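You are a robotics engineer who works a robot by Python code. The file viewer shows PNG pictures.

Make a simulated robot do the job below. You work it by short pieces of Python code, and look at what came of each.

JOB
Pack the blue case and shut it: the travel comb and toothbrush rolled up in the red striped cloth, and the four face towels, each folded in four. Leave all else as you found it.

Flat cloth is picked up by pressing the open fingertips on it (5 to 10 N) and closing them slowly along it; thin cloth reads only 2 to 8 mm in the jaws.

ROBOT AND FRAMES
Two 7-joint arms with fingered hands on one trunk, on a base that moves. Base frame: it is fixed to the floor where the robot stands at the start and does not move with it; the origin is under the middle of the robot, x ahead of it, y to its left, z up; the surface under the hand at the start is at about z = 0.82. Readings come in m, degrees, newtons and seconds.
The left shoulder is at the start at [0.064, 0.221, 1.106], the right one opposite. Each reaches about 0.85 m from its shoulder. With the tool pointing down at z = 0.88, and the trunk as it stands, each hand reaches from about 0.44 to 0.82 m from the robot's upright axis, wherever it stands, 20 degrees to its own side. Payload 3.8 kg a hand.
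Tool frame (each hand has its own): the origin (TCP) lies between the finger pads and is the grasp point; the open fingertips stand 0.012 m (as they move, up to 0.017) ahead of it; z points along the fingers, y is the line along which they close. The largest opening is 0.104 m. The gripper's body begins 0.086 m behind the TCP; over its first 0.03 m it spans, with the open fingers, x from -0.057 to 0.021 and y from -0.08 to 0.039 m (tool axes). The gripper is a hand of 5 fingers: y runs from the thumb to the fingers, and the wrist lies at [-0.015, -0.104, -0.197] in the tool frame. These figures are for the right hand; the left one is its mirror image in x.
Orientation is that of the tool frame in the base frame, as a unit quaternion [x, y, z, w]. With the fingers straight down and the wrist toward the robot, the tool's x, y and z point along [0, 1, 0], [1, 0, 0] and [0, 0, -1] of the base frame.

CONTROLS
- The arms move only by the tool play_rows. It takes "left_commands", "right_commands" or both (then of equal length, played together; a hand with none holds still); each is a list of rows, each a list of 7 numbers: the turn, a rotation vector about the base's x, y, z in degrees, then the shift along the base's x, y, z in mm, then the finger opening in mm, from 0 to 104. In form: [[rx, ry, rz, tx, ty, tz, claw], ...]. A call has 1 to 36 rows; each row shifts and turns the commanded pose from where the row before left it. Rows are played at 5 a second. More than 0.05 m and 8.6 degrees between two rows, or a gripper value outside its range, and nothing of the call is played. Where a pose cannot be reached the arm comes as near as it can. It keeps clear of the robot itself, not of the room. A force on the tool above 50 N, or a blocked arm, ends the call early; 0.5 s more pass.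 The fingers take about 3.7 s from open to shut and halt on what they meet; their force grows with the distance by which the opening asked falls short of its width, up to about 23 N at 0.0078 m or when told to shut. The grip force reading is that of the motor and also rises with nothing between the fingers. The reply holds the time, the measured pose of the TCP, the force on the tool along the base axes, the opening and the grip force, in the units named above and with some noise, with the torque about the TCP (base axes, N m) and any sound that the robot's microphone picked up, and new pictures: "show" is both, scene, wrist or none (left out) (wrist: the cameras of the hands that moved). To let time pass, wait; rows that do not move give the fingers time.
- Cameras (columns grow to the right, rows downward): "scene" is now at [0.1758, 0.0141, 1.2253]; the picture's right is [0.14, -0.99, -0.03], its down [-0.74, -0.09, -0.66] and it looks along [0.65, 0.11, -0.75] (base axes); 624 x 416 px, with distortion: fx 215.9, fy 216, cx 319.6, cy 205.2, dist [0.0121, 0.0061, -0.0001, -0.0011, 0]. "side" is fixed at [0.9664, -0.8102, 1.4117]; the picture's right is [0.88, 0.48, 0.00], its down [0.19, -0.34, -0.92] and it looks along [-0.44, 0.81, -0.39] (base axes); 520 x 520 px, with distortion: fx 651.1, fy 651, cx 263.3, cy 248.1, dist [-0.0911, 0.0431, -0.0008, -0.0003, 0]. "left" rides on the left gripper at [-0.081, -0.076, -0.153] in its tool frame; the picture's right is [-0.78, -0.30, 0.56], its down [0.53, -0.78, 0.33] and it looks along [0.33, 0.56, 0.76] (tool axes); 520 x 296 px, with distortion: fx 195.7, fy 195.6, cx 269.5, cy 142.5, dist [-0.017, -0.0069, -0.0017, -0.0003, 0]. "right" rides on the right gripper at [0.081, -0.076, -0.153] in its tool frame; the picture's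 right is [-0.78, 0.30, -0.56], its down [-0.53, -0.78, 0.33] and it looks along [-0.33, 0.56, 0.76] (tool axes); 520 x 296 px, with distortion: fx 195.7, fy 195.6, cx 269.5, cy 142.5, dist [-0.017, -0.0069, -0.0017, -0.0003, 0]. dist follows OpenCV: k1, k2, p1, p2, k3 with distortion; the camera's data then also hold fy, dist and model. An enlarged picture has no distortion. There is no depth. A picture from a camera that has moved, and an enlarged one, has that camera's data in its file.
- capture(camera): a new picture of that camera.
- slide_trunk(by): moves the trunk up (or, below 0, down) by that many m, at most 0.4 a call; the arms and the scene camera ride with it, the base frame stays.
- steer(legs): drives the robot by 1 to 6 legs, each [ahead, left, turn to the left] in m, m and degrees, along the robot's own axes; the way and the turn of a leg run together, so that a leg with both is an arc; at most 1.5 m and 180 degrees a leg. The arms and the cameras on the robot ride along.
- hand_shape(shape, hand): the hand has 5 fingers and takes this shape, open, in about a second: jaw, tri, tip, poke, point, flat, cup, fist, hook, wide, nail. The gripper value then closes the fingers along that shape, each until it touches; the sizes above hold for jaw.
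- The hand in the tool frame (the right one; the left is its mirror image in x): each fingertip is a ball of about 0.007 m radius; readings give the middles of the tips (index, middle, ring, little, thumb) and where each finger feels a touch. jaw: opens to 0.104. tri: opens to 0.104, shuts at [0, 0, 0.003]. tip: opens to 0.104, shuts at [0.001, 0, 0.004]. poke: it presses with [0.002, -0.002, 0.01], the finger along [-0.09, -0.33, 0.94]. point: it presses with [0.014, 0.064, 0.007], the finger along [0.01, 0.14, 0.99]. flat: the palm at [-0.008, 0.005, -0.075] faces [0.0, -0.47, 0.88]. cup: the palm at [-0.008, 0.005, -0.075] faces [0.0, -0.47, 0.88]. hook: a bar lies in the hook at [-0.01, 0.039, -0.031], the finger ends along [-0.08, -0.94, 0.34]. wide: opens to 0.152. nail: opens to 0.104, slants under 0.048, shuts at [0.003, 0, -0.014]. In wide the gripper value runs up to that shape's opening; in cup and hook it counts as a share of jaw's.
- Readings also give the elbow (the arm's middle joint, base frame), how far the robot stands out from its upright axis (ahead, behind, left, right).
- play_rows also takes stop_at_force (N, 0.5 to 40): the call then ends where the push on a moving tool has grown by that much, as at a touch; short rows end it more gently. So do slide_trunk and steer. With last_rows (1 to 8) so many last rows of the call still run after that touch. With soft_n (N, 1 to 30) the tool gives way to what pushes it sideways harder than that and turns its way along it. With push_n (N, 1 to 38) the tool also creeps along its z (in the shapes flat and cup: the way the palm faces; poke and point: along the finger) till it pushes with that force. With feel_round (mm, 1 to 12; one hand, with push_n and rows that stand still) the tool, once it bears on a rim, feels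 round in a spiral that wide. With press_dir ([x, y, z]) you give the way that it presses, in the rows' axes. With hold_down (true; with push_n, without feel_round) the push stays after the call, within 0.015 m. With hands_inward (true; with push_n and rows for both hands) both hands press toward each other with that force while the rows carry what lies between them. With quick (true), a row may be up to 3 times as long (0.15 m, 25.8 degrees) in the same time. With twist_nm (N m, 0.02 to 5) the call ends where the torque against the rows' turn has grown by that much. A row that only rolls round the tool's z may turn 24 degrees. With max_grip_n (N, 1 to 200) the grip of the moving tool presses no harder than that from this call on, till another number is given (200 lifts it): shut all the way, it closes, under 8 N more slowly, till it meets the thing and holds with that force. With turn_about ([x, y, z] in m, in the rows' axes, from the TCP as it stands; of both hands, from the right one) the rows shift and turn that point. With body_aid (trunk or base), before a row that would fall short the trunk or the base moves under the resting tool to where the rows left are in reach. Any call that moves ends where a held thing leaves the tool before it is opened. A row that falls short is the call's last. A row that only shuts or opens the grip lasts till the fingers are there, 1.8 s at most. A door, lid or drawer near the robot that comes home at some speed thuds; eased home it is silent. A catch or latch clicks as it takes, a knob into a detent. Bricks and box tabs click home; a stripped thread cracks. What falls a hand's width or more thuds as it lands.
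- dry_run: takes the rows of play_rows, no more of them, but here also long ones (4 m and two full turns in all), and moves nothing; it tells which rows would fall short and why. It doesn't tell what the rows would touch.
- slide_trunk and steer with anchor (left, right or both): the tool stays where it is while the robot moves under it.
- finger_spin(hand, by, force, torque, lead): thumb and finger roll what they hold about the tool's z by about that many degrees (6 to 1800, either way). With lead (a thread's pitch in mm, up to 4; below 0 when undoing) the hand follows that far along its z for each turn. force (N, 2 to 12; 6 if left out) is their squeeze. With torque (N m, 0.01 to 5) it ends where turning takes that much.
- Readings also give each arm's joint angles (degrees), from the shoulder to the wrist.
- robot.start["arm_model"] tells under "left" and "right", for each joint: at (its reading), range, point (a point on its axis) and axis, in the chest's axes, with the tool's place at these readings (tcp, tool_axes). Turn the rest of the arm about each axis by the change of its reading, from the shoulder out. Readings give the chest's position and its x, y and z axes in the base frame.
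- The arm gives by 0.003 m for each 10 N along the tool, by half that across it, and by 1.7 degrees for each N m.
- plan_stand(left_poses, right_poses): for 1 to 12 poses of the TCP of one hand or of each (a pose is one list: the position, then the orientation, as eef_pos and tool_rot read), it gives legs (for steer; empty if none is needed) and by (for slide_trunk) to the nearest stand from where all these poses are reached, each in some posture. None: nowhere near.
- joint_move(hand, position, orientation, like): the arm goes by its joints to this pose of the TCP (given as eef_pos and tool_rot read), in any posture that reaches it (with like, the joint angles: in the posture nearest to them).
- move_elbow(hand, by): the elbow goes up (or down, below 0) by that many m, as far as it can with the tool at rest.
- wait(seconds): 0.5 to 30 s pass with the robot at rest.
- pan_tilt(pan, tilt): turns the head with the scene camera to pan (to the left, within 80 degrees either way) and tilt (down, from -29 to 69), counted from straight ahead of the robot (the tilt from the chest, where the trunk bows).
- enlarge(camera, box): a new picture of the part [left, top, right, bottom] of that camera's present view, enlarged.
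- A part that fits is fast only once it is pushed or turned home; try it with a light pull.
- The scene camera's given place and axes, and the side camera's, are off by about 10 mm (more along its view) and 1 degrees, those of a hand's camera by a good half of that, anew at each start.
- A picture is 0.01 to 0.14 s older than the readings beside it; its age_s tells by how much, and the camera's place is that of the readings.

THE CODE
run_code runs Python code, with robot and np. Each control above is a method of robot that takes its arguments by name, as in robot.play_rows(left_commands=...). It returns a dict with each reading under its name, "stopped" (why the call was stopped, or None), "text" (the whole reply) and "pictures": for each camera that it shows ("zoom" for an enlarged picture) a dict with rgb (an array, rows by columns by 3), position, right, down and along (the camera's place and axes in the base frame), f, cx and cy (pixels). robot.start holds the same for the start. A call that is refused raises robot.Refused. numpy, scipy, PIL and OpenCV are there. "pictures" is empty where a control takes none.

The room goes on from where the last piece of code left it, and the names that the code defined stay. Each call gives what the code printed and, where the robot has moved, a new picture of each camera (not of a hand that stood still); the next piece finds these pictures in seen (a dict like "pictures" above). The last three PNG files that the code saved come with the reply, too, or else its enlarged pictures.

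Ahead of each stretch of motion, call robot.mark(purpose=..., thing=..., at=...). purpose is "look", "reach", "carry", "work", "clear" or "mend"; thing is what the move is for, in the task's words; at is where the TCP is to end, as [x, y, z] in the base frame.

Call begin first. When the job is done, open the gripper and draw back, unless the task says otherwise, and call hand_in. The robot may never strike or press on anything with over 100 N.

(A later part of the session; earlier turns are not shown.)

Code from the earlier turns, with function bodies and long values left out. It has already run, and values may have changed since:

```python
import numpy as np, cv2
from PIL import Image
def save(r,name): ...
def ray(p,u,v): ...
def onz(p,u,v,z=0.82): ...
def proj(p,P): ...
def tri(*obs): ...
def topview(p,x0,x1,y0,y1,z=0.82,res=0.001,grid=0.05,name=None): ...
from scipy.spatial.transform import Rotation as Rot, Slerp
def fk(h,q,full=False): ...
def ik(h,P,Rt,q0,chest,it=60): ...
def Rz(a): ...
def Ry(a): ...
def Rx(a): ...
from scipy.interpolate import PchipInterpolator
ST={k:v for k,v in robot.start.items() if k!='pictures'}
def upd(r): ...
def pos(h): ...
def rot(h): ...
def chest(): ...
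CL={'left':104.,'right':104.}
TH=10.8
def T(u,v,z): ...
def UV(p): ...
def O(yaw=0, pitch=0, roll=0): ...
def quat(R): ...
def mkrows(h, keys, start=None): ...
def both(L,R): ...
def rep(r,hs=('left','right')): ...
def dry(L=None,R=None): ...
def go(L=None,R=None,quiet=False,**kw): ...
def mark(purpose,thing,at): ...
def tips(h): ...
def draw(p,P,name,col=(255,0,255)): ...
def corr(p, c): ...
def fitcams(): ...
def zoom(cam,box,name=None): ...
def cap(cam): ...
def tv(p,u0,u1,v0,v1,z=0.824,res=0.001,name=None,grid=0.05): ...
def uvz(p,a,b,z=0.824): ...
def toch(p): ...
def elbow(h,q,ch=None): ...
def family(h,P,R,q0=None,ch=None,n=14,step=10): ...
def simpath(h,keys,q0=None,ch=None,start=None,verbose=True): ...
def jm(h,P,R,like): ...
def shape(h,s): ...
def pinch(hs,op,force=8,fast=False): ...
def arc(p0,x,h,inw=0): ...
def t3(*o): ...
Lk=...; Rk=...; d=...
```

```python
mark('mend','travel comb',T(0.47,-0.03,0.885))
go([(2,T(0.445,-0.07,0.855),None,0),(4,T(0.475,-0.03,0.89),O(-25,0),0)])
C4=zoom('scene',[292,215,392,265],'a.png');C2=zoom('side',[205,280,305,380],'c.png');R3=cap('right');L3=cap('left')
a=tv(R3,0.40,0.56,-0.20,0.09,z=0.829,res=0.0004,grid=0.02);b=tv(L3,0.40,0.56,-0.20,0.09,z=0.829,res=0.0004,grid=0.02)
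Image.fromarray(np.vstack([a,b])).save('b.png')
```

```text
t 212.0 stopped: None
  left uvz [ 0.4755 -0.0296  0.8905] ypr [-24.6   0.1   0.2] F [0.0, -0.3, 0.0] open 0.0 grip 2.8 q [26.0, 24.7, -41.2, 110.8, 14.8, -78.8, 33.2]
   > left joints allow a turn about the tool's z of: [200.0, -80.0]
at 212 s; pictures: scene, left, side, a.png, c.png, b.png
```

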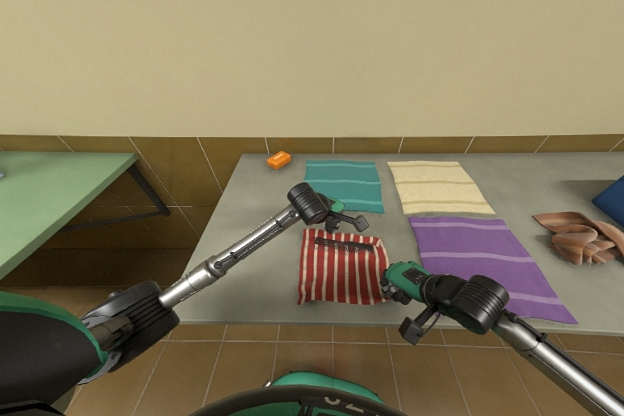

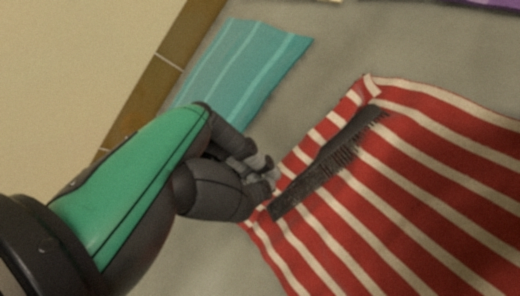

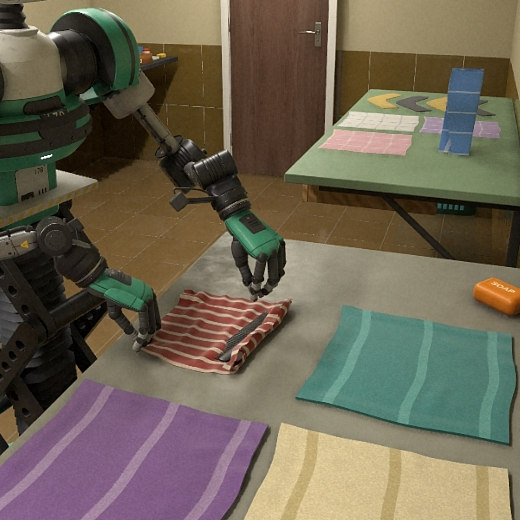

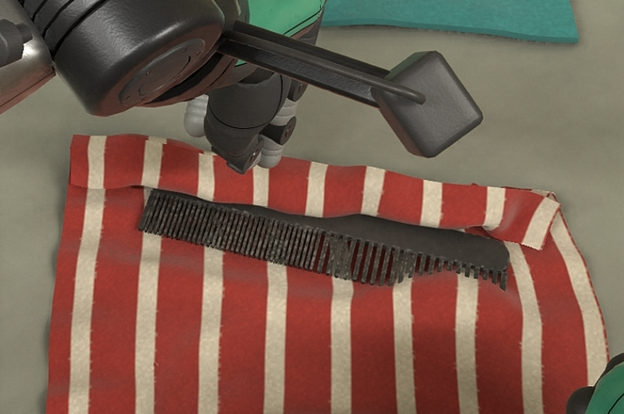

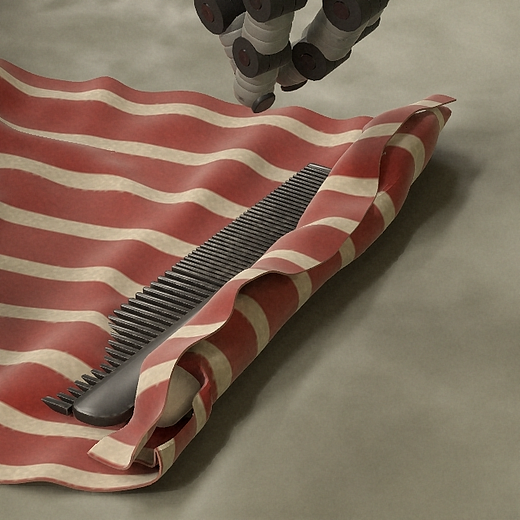

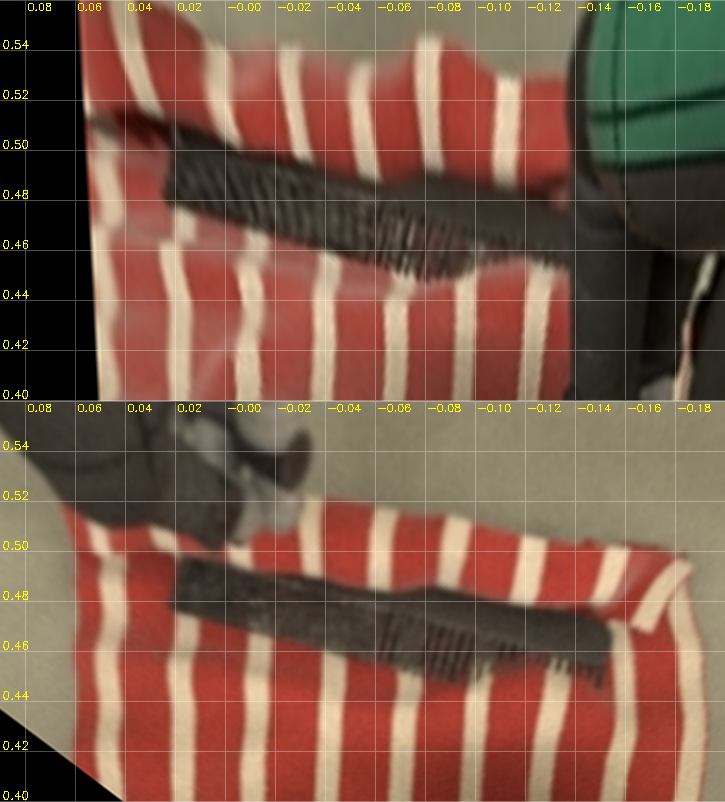

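```python
print('spine R corner',t3((C4,506,247),(C2,122,421)))
print('teeth R corner',t3((C4,504,288),(C2,44,400)))
print('teeth L corner',t3((C4,138,229),(C2,309,166)))
print('lip R near corner',t3((C4,541,249),(C2,90,452)))
print('lip R far corner',t3((C4,559,205),(C2,127,468)))
print('lip L far corner',t3((C4,73,136),(C2,455,98)))
C5=zoom('side',[210,335,270,385],'a.png');L3=zoom('left',[290,60,410,170],'b.png')
```

```text
spine R corner (array([ 0.4731, -0.151 ,  0.8253]), [0.0012, 0.0012])
teeth R corner (array([ 0.4477, -0.147 ,  0.8267]), [0.0009, 0.0009])
teeth L corner (array([0.4807, 0.0224, 0.8256]), [0.001, 0.001])
lip R near corner (array([ 0.4705, -0.168 ,  0.8252]), [0.0003, 0.0003])
lip R far corner (array([ 0.489 , -0.1799,  0.8319]), [0.0022, 0.0022])
lip L far corner (array([0.5244, 0.0555, 0.8427]), [0.0004, 0.0004])
at 212 s; pictures: a.png, b.png
```

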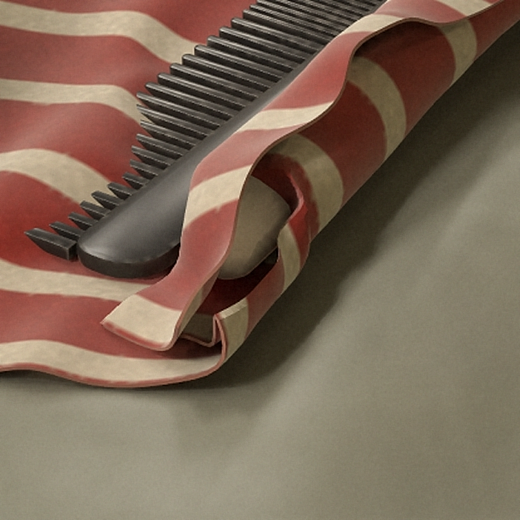

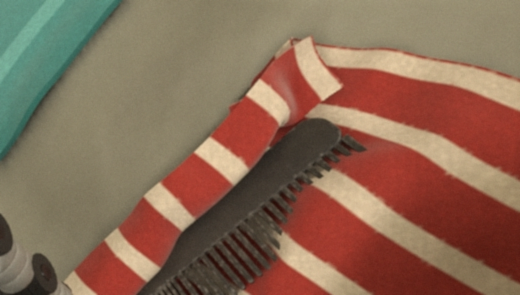

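```python
p=T(0.452,-0.085,0.837)
mark('mend','travel comb',p)
Lk=[(4,p+[0,0,0.02],O(-15,-7),22),(2,p,None,22)]
Rk=[(4,T(0.318,-0.165,0.843),O(30,-8),0)]
d=dry(Lk,Rk)
if d['text'].startswith('every row'):
    go(Lk,Rk,quiet=True)
    r=go([(5,None,None,22)],push_n=4)
    C2=zoom('side',[195,290,305,390],'a.png')
    y=Rz(TH-15)@np.array([1,0,0.])
    r=go([(6,pos('left')+y*0.012,O(-15,-4.5),46),(1,None,None,46)],push_n=4)
    C2=zoom('side',[195,290,305,390],'c.png');L3=zoom('left',[200,40,440,280],'b.png')
```

```text
every row is in reach
left fingertips at the last pose, as now bent (base frame): [[0.463, -0.007, 0.833], [0.464, 0.012, 0.832], [0.465, 0.027, 0.837], [0.466, 0.042, 0.849], [0.456, 0.003, 0.835]]
right fingertips at the last pose, as now bent (base frame): [[0.346, -0.092, 0.841], [0.357, -0.105, 0.841], [0.364, -0.122, 0.843], [0.373, -0.132, 0.855], [0.345, -0.101, 0.845]]
t 214.8 stopped: None
  left uvz [ 0.4514 -0.0857  0.8366] ypr [-15.4  -7.   -0.2] F [-0.9, 0.4, 4.5] open 0.0214 grip 0.1 q [20.7, 16.4, -50.5, 104.3, -8.6, -72.8, 50.5]
   > left_mean force: [-0.73, 0.13, 4.06]
   > left_touch: [-, -, -, -, [-0.0039, -0.0223, 0.0117]]
   > right_mean force: [-0.01, -0.13, 0.05]
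   > left joints allow a turn about the tool's z of: [220.0, -60.0]
t 216.7 stopped: None
  left uvz [ 0.4629 -0.0891  0.8359] ypr [-15.   -4.7   0.2] F [-0.6, -0.1, 1.7] open 0.0429 grip 7.6 q [23.1, 14.4, -49.5, 100.8, -6.0, -74.1, 48.7]
   > left_touch: [[-0.0098, 0.0272, 0.0118], -, -, -, -]
   > left joints allow a turn about the tool's z of: [210.0, -60.0]
at 217 s; pictures: scene, right, left, side, a.png, c.png, b.png
```

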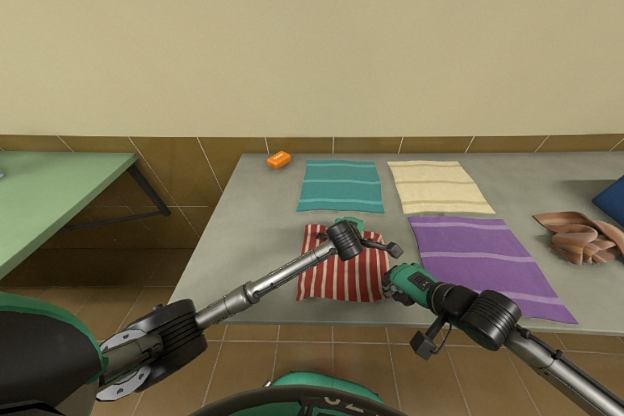

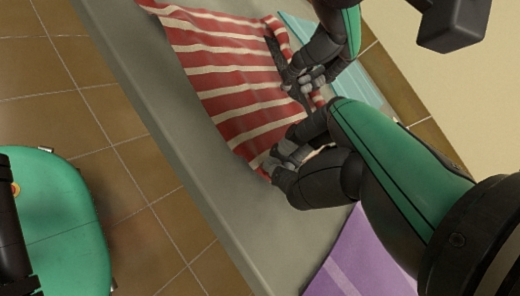

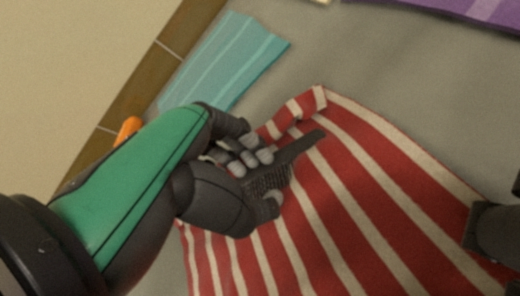

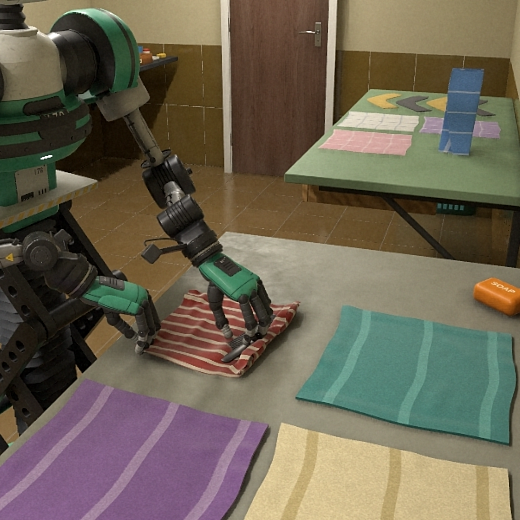

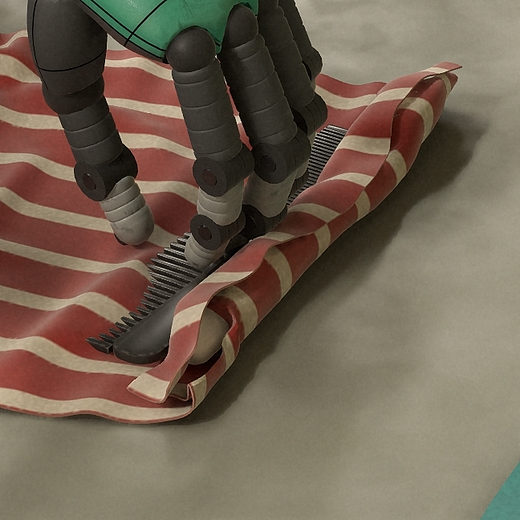

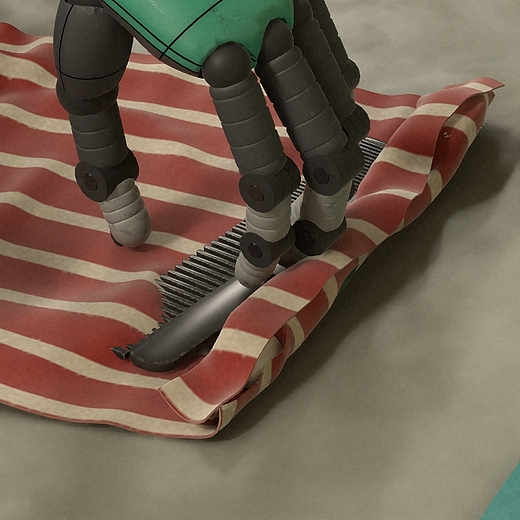

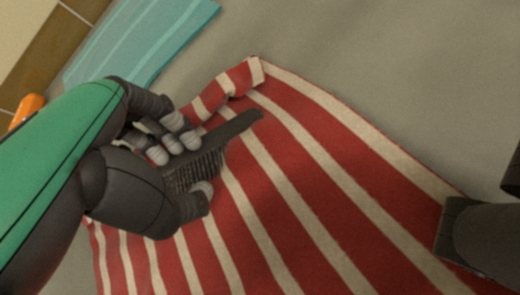

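```python
mark('mend','travel comb',T(0.47,-0.06,0.875))
go([(4,T(0.470,-0.06,0.885),O(-15,0),46)],quiet=True)
shape('left','nail')
go([(4,T(0.470,-0.058,0.868),O(-15,0),46),(2,None,None,46)])
C4=zoom('scene',[292,210,392,265],'a.png');C2=zoom('side',[205,280,315,385],'c.png');R3=cap('right');L3=cap('left')
a=tv(R3,0.40,0.56,-0.20,0.09,z=0.826,res=0.0004,grid=0.02);b=tv(L3,0.40,0.56,-0.20,0.09,z=0.826,res=0.0004,grid=0.02)
Image.fromarray(np.vstack([a,b])).save('b.png')
```

```text
t 221.0 stopped: None
  left uvz [ 0.4702 -0.0582  0.8678] ypr [-14.9  -0.2   0.1] F [0.0, -0.4, 0.4] open 0.0464 grip 0.0 q [24.7, 16.9, -44.1, 105.8, 2.6, -81.3, 43.0]
   > left_mean force: [-0.07, -0.24, 0.37]
   > right_mean force: [0.02, -0.17, -0.02]
   > left joints allow a turn about the tool's z of: [210.0, -70.0]
at 221 s; pictures: scene, left, side, a.png, c.png, b.png
```

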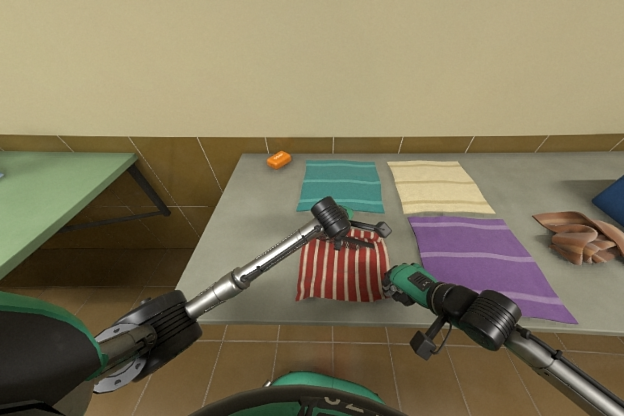

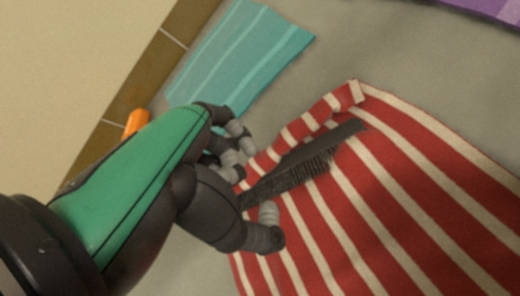

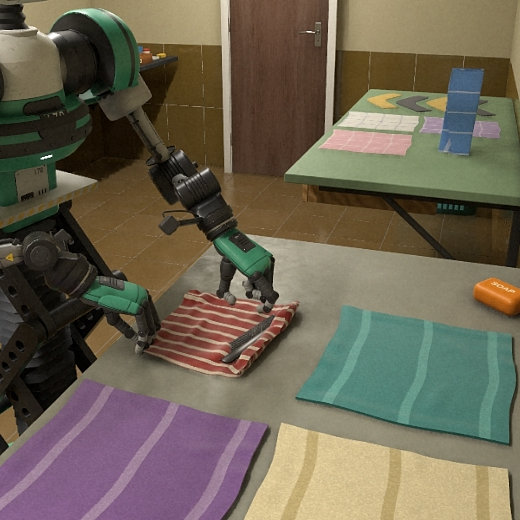

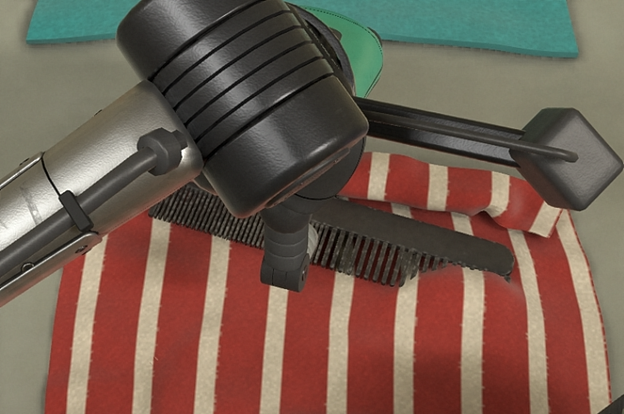

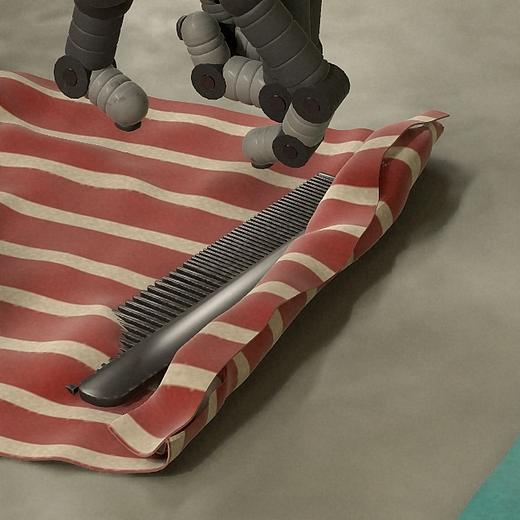

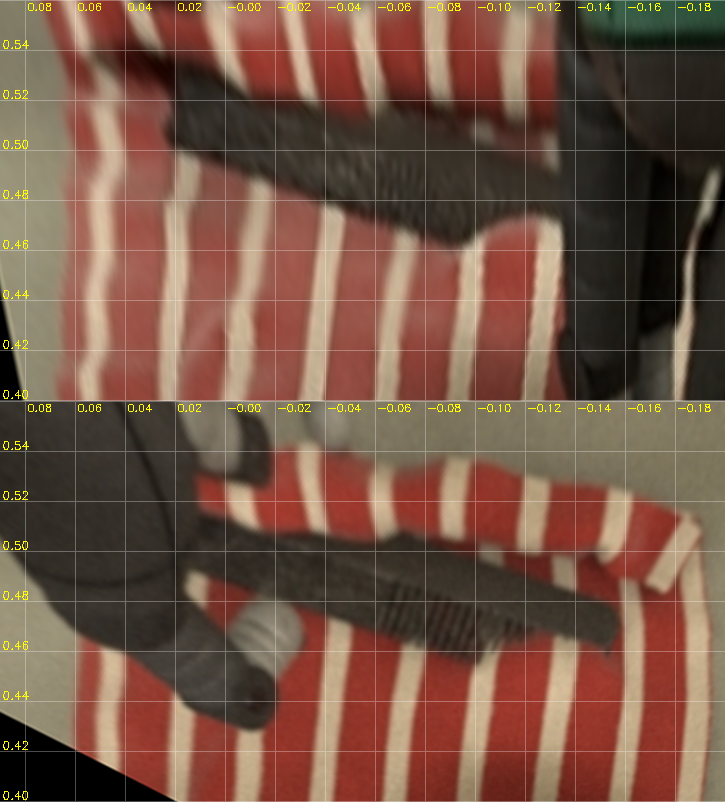

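```python
yw=-18;y=Rz(TH+yw)@np.array([1,0,0.])
th=T(0.4515,-0.083,0)
p=th+y*0.0175+[0,0,0.819]
mark('mend','travel comb',p)
Lk=[(4,p+[0,0,0.015],O(yw,-6),21),(2,p,None,21)]
d=dry(Lk)
if d['text'].startswith('every row'):
    go(Lk,quiet=True)
    r=go([(4,None,None,21)],push_n=2.5)
    C2=zoom('side',[195,290,305,390],'a.png')
    r=go([(7,pos('left')+y*0.014,O(yw,0),48),(3,None,None,48)],push_n=2.5)
    print(ST['left_fingertips'])
    C2=zoom('side',[195,290,305,390],'c.png');L3=zoom('left',[200,60,420,280],'b.png')
```

```text
every row is in reach
left fingertips at the last pose, as now bent (base frame): [[0.503, -0.004, 0.836], [0.468, 0.011, 0.866], [0.467, 0.027, 0.875], [0.466, 0.038, 0.88], [0.445, 0.004, 0.83]]
t 223.7 stopped: None
  left uvz [ 0.4679 -0.0886  0.8185] ypr [-17.8  -5.9  -0.2] F [-0.8, 0.0, 3.0] open 0.0211 grip 0.0 q [21.7, 15.1, -48.9, 98.6, -6.0, -68.1, 46.8]
   > left_mean force: [-0.49, -0.21, 1.54]
   > left_touch: [[-0.0049, 0.0145, -0.0058], -, -, -, -]
   > right_mean force: [0.15, -0.13, -0.03]
   > left joints allow a turn about the tool's z of: [170.0, -60.0]
t 226.3 stopped: None
  left uvz [ 0.4814 -0.093   0.8201] ypr [-18.2  -0.5  -0.1] F [0.2, -0.4, 3.7] open 0.0486 grip 0.1 q [26.1, 12.2, -47.2, 93.3, 0.8, -71.5, 42.2]
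   > left_mean force: [-0.34, -0.48, 3.45]
   > left_touch: [[-0.0037, 0.0295, -0.0057], -, -, -, -]
   > right_mean force: [0.58, 0.24, -0.07]
   > left joints allow a turn about the tool's z of: [130.0, -60.0]
[[-0.0015, 0.0317, -0.014], [0.0097, -0.0051, -0.0463], [0.0251, -0.0066, -0.0546], [0.0365, -0.0077, -0.0623], [-0.0014, -0.0316, -0.0134]]
at 227 s; pictures: scene, left, side, a.png, c.png, b.png
```

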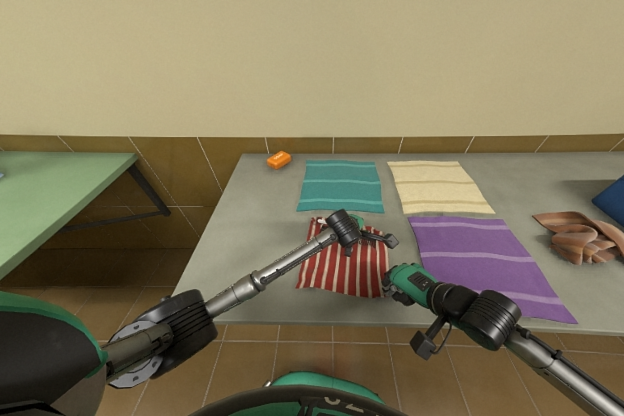

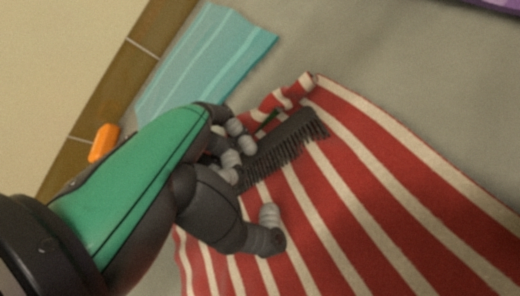

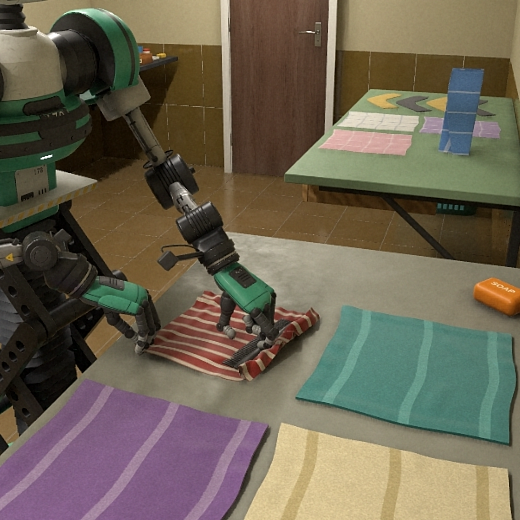

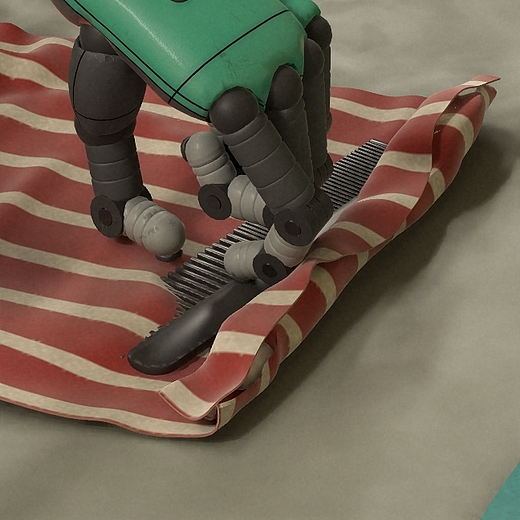

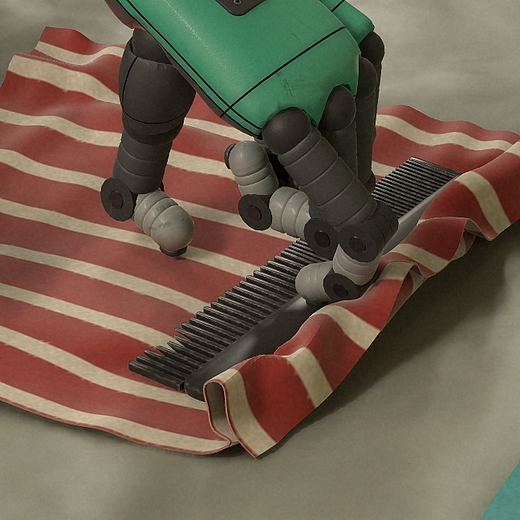

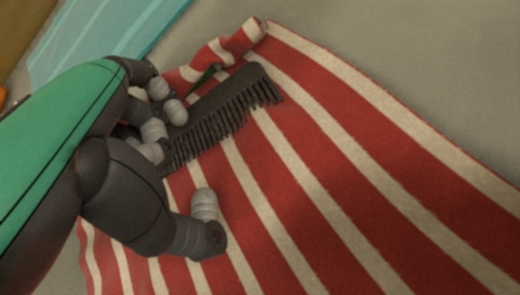

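```python
mark('clear','travel comb',T(0.44,0.10,0.93))
go([(3,pos('left')+[0,0,0.04],None,48),(7,T(0.43,0.12,0.92),O(-30,0),48)])
C4=zoom('scene',[280,195,420,320],'a.png');C2=zoom('side',[190,275,345,400],'c.png')
a=tv(C4,0.28,0.62,-0.22,0.12,z=0.826,res=0.0005,grid=0.02,name='b.png')
```

```text
Traceback (most recent call last):
  File "code74", line 2, in <module>
    go([(3,pos('left')+[0,0,0.04],None,48),(7,T(0.43,0.12,0.92),O(-30,0),48)])
    ~~^^^^^^^^^^^^^^^^^^^^^^^^^^^^^^^^^^^^^^^^^^^^^^^^^^^^^^^^^^^^^^^^^^^^^^^^
  File "code7", line 55, in go
    k=both(L,R)
  File "code7", line 38, in both
    l=mkrows('left',L) if L else None; r=mkrows('right',R) if R else None
      ~~~~~~^^^^^^^^^^
  File "code7", line 34, in mkrows
    assert np.linalg.norm(a[:,3:6],axis=1).max()<50,('shift',h,np.linalg.norm(a[:,3:6],axis=1).round(0))
           ^^^^^^^^^^^^^^^^^^^^^^^^^^^^^^^^^^^^^^^^
AssertionError: ('shift', 'left', array([15., 14., 12., 12., 19., 27., 35., 41., 47., 52.]))
at 227 s; pictures: none, as the robot has not moved
```

```python
from scipy.interpolate import CubicHermiteSpline
def mkrows(h,keys,start=None):
    p0,R0,c0=(pos(h),rot(h),CL[h]) if start is None else start
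    ts=[0];Ps=[p0];Rs=[R0];Cs=[c0]
    for n,p,R,c in keys:
        ts.append(ts[-1]+n);Ps.append(Ps[-1] if p is None else np.array(p,float));Rs.append(Rs[-1] if R is None else R);Cs.append(Cs[-1] if c is None else c)
    t=np.arange(ts[-1]+1);Ps=np.array(Ps)
    D=PchipInterpolator(ts,Ps).derivative()(ts)
    D[0]=0.7*(Ps[1]-Ps[0])/(ts[1]-ts[0]);D[-1]=0.6*(Ps[-1]-Ps[-2])/(ts[-1]-ts[-2])
    P=CubicHermiteSpline(ts,Ps,D)(t);Rr=Slerp(ts,Rot.from_matrix(np.array(Rs)))(t);C=np.interp(t,ts,Cs)
    rows=[]
    for i in range(1,len(t)):
        rv=(Rr[i]*Rr[i-1].inv()).as_rotvec(degrees=True)
        rows.append([*map(float,rv),*map(float,(P[i]-P[i-1])*1000),float(C[i])])
    a=np.array(rows)
    assert np.linalg.norm(a[:,:3],axis=1).max()<8.6,('turn',h,np.linalg.norm(a[:,:3],axis=1).round(1))
    assert np.linalg.norm(a[:,3:6],axis=1).max()<50,('shift',h,np.linalg.norm(a[:,3:6],axis=1).round(0))
    return rows
mark('clear','travel comb',T(0.43,0.12,0.92))
go([(3,pos('left')+[0,0,0.04],None,48),(7,T(0.43,0.12,0.92),O(-30,0),48)])
C4=zoom('scene',[280,195,420,320],'a.png');C2=zoom('side',[190,275,345,400],'c.png')
a=tv(C4,0.28,0.62,-0.22,0.12,z=0.826,res=0.0005,grid=0.02,name='b.png')
```

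```text
t 229.0 stopped: None
  left uvz [0.4291 0.1201 0.9188] ypr [-30.1   0.6  -0. ] F [0.2, -0.2, 0.1] open 0.0486 grip 0.0 q [3.3, 53.2, -17.2, 131.6, 37.1, -69.5, 24.7]
   > left joints allow a turn about the tool's z of: [210.0, -100.0]
at 229 s; pictures: scene, left, side, a.png, c.png, b.png
```

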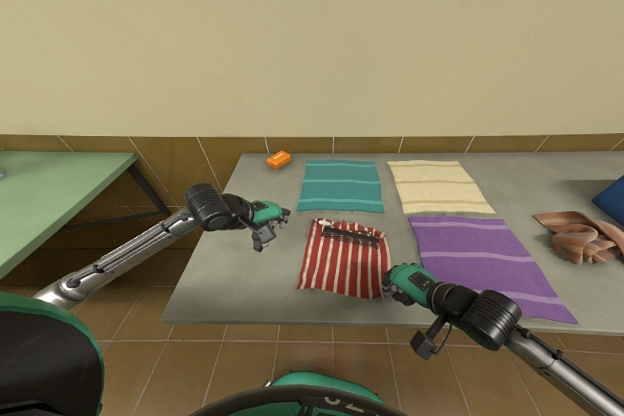

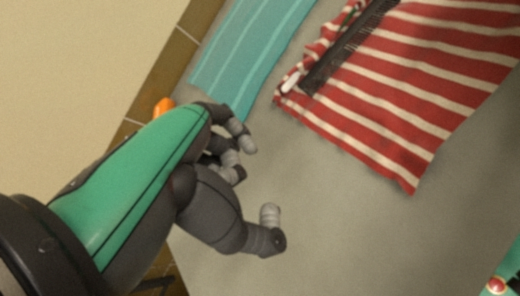

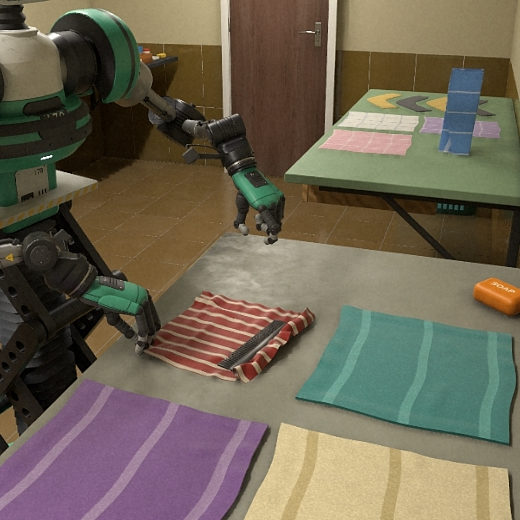

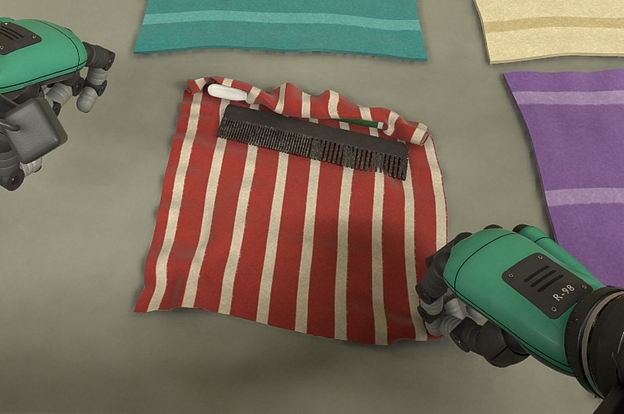

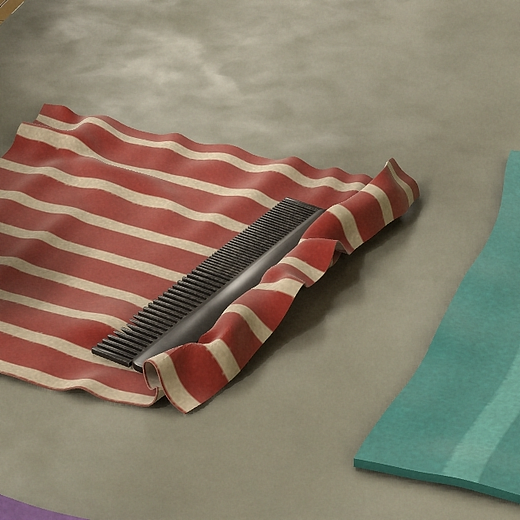

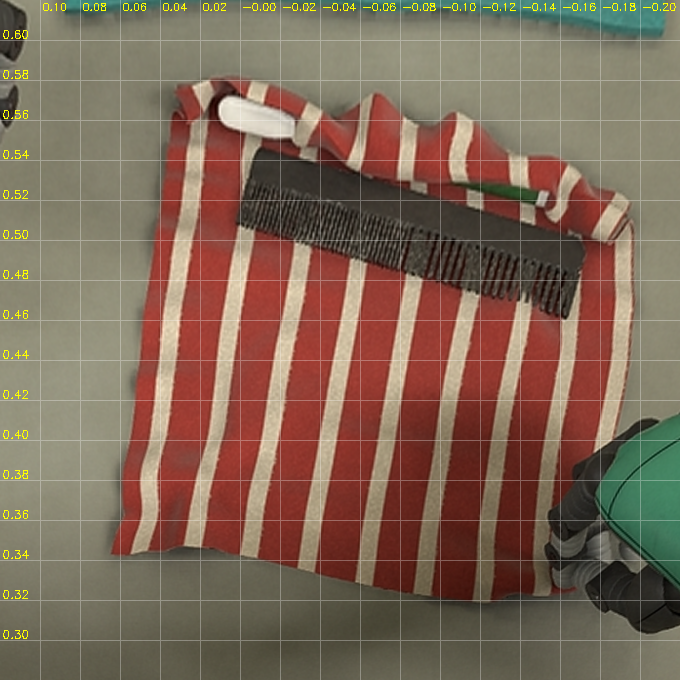

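```python
C4=zoom('scene',[300,208,396,256],'a.png');L3=zoom('left',[260,0,400,120],'b.png');R3=zoom('right',[240,0,350,110],'c.png')
```

```text
at 229 s; pictures: a.png, b.png, c.png
```

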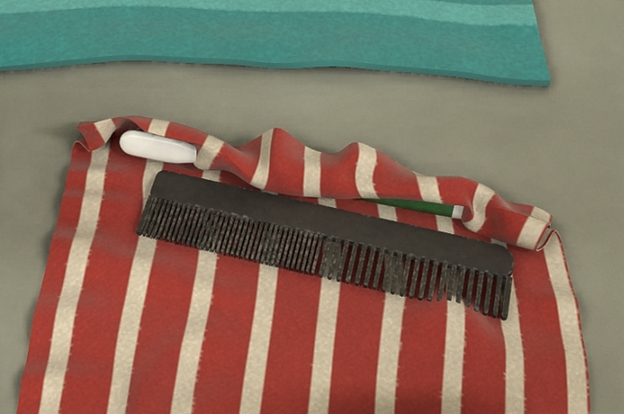

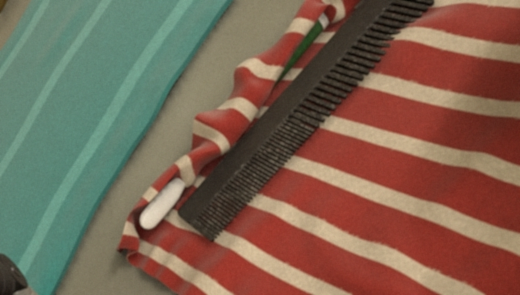

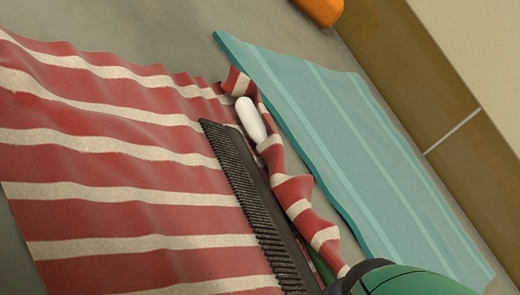

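```python
print('peak1',t3((C4,276,128),(R3,311,177),(L3,194,117)))
print('peak2',t3((C4,360,142),(R3,338,228),(L3,236,70)))
print('head tip',t3((C4,121,139),(R3,238,99),(L3,143,226)))
print('green/white',t3((C4,453,211),(L3,321,22)))
print('comb spine L',t3((C4,160,171),(R3,222,124),(L3,178,211)))
C2=zoom('side',[225,295,325,395],'c.png')
```

```text
peak1 (array([ 0.554 , -0.0658,  0.8496]), [0.001, 0.001, 0.0019])
peak2 (array([ 0.5472, -0.1055,  0.8466]), [0.0006, 0.0006, 0.0012])
head tip (array([0.5546, 0.0103, 0.8389]), [0.0008, 0.0009, 0.0002])
green/white (array([ 0.5101, -0.1448,  0.8424]), [0.0014, 0.0014])
comb spine L (array([ 0.5359, -0.0063,  0.833 ]), [0.0044, 0.008, 0.0037])
at 229 s; pictures: c.png
```

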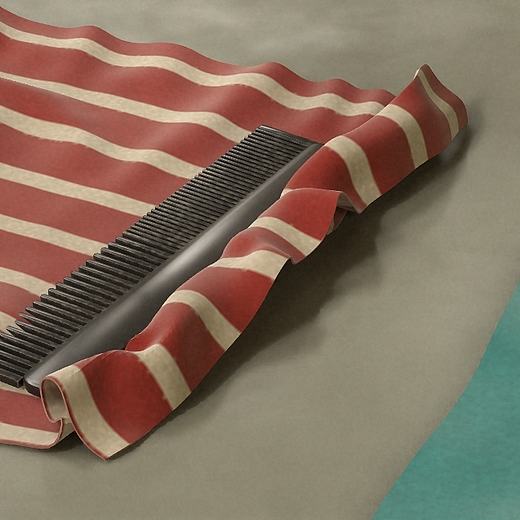

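```python
p=T(0.558,-0.078,0.848)
mark('mend','red striped cloth',p)
shape('left','jaw')
Lk=[(5,T(0.50,0.02,0.925),O(-22,12),60),(5,p+[0,0,0.04],O(-14,25),22),(4,p,None,22)]
d=dry(Lk);simpath('left',Lk)
if d['text'].startswith('every row'):
    go(Lk)
    C2=zoom('side',[225,285,335,395],'a.png')
    go([(4,T(0.549,-0.076,0.851),None,4),(1,None,None,0),(2,None,None,0)],max_grip_n=200)
    C2=zoom('side',[225,285,335,395],'c.png');L3=zoom('left',[200,60,420,280],'b.png')
```

```text
every row is in reach
left fingertips at the last pose, as now bent (base frame): [[0.614, 0.02, 0.822], [0.61, 0.037, 0.823], [0.61, 0.054, 0.825], [0.618, 0.07, 0.842], [0.508, 0.031, 0.872]]
left max err 0.0002 lowest elbow 1.028 [ 54.   1. -43.  53.  27. -83.  29.] [0.2997 0.1526 1.0756]
t 233.5 stopped: None
  left uvz [ 0.558  -0.0775  0.848 ] ypr [-14.2  24.9  -0.2] F [0.0, -0.4, 0.2] open 0.0218 grip 0.0 q [53.3, 0.8, -41.9, 53.2, 25.7, -83.3, 28.8]
   > left joints allow a turn about the tool's z of: [50.0, -40.0]
t 235.8 stopped: None
  left uvz [ 0.5493 -0.0761  0.8515] ypr [-14.1  24.8  -0.2] F [0.0, 0.0, 0.1] open 0.0 grip 23.1 q [51.5, 2.1, -42.0, 57.7, 25.5, -85.3, 30.0]
   > left_mean force: [0.03, -0.05, 0.04]
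   > right_mean force: [0.26, 0.04, 0.14]
   > left joints allow a turn about the tool's z of: [60.0, -40.0]
at 236 s; pictures: scene, left, side, a.png, c.png, b.png
```

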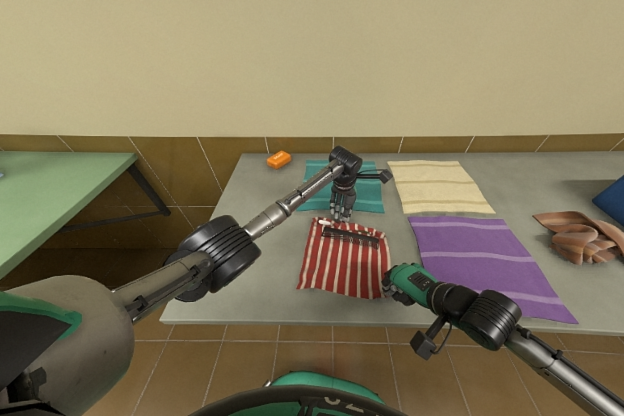

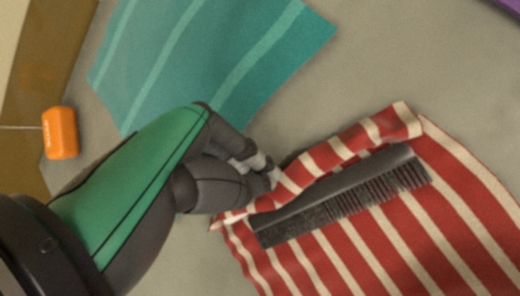

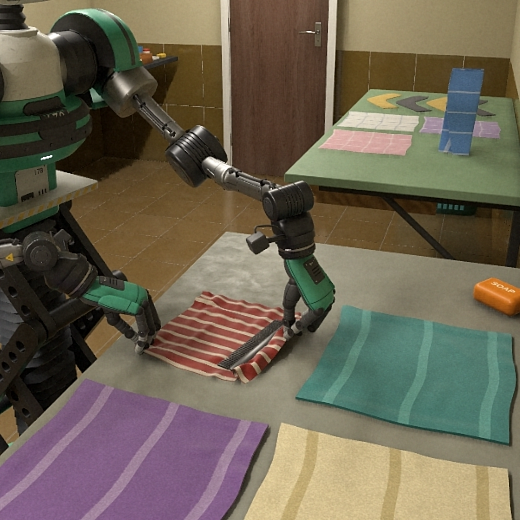

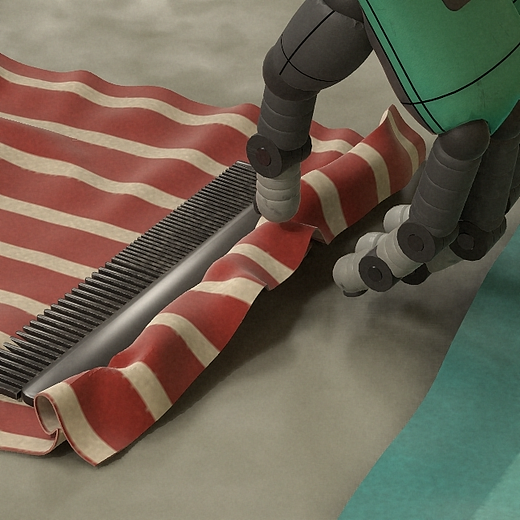

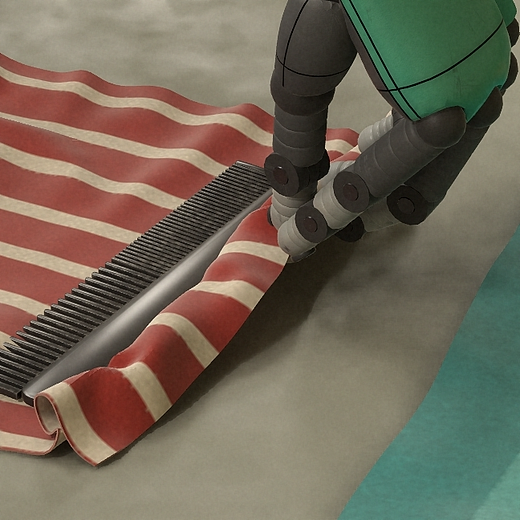

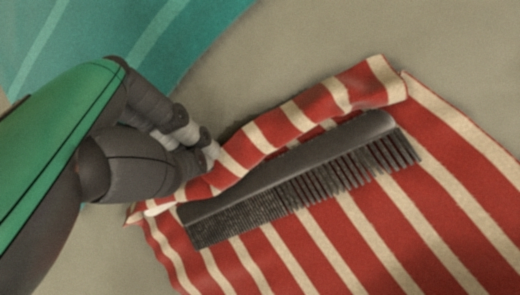

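```python
mark('mend','red striped cloth',T(0.585,-0.07,0.872))
go([(5,T(0.585,-0.070,0.872),O(-14,15),0)])
C2=zoom('side',[215,275,345,400],'c.png');L3=zoom('left',[160,60,480,296],'b.png');C4=zoom('scene',[290,195,400,275],'a.png')
```

```text
t 237.4 stopped: None
  left uvz [ 0.5844 -0.07    0.8724] ypr [-13.9  15.    0.4] F [-0.2, 0.1, 0.0] open 0.0 grip 3.0 q [51.1, 5.2, -42.2, 63.1, 21.8, -80.1, 31.1]
   > left joints allow a turn about the tool's z of: [60.0, -50.0]
at 238 s; pictures: scene, left, side, c.png, b.png, a.png
```

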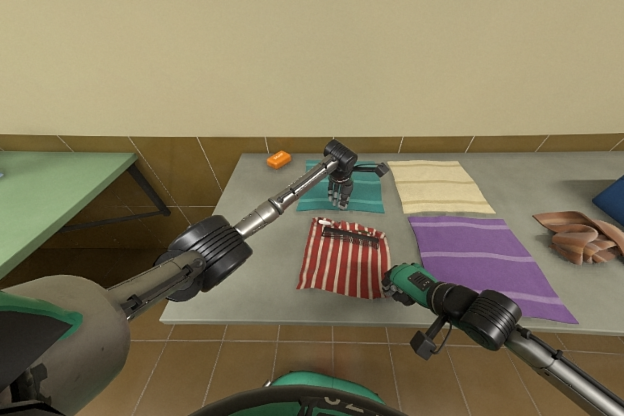

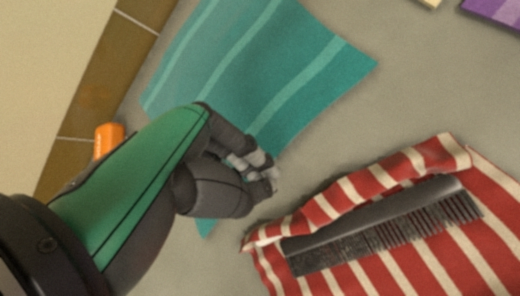

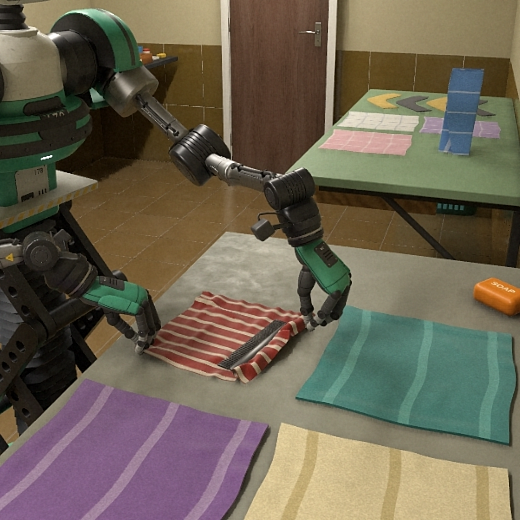

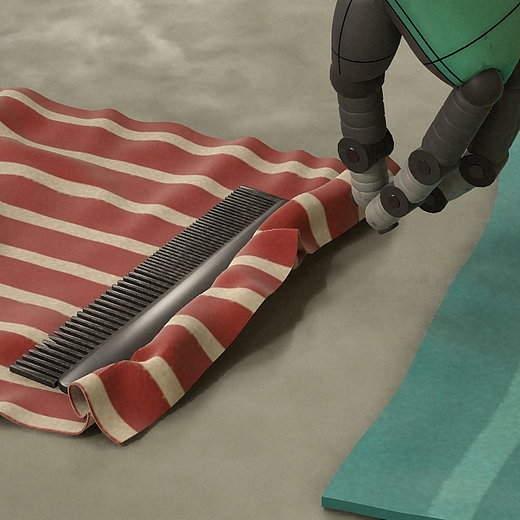

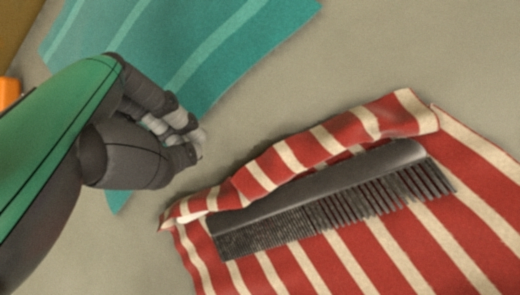

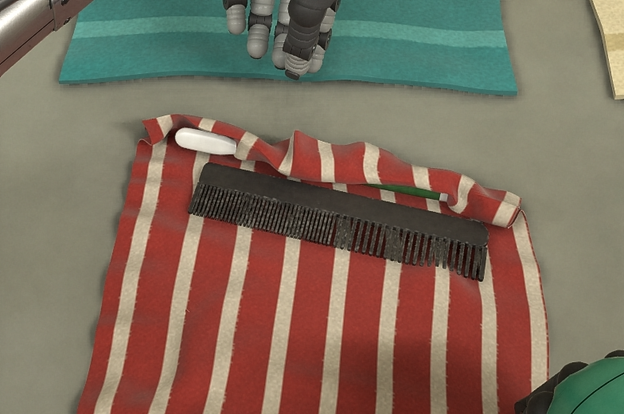

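```python
p=T(0.533,-0.102,0.838)
mark('mend','toothbrush',p)
Lk=[(4,p+[0,0,0.035],O(-15,5),32),(3,p+[0,0,0.006],None,32)]
d=dry(Lk)
if d['text'].startswith('every row'):
    go(Lk,quiet=True)
    go([(3,p-[0,0,0.003],None,32)],stop_at_force=1.5)
    C2=zoom('side',[225,285,335,395],'a.png')
    go([(1,None,None,0),(3,None,None,0)],max_grip_n=5)
    print(ST['left_fingertips'])
    C2=zoom('side',[225,285,335,395],'c.png');L3=zoom('left',[200,60,420,280],'b.png')
```

```text
every row is in reach
left fingertips at the last pose, as now bent (base frame): [[0.546, -0.007, 0.84], [0.546, 0.011, 0.84], [0.549, 0.028, 0.844], [0.552, 0.041, 0.856], [0.539, 0.001, 0.843]]
t 241.3 stopped: stopped in row 3 (left hand): the force on the tool changed by as much as was asked; the commanded pose now lies on the row's line, as far along as the tool got
  left uvz [ 0.5321 -0.1024  0.8357] ypr [-14.9   5.1  -0.1] F [0.1, -0.4, 1.2] open 0.0307 grip 0.1 q [39.6, 8.6, -49.0, 78.9, 11.1, -74.2, 42.8]
   > left_touch: [-, -, -, -, [-0.0034, -0.0278, 0.0119]]
   > left joints allow a turn about the tool's z of: [90.0, -70.0]
   > stopped in row 3 (left hand): the force on the tool changed by as much as was asked; the commanded pose now lies on the row's line, as far along as the tool got
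t 243.9 stopped: None
  left uvz [ 0.5327 -0.1026  0.8372] ypr [-14.9   5.2  -0. ] F [0.3, 0.0, 4.0] open 0.0022 grip 5.1 q [39.7, 8.6, -49.0, 79.0, 11.1, -74.3, 42.7]
   > left_mean force: [-0.04, -0.12, 2.88]
   > left_touch: [-, [0.0092, -0.0018, 0.0062], -, -, [-0.0002, -0.0121, 0.0082]]
   > right_mean force: [0.31, 0.01, 0.15]
   > left joints allow a turn about the tool's z of: [90.0, -70.0]
[[-0.0067, 0.0078, 0.0038], [0.0115, 0.0048, 0.0041], [0.0275, 0.0003, 0.0006], [0.0434, 0.0017, -0.0125], [0.0, -0.0169, 0.004]]
at 244 s; pictures: scene, left, side, a.png, c.png, b.png
```

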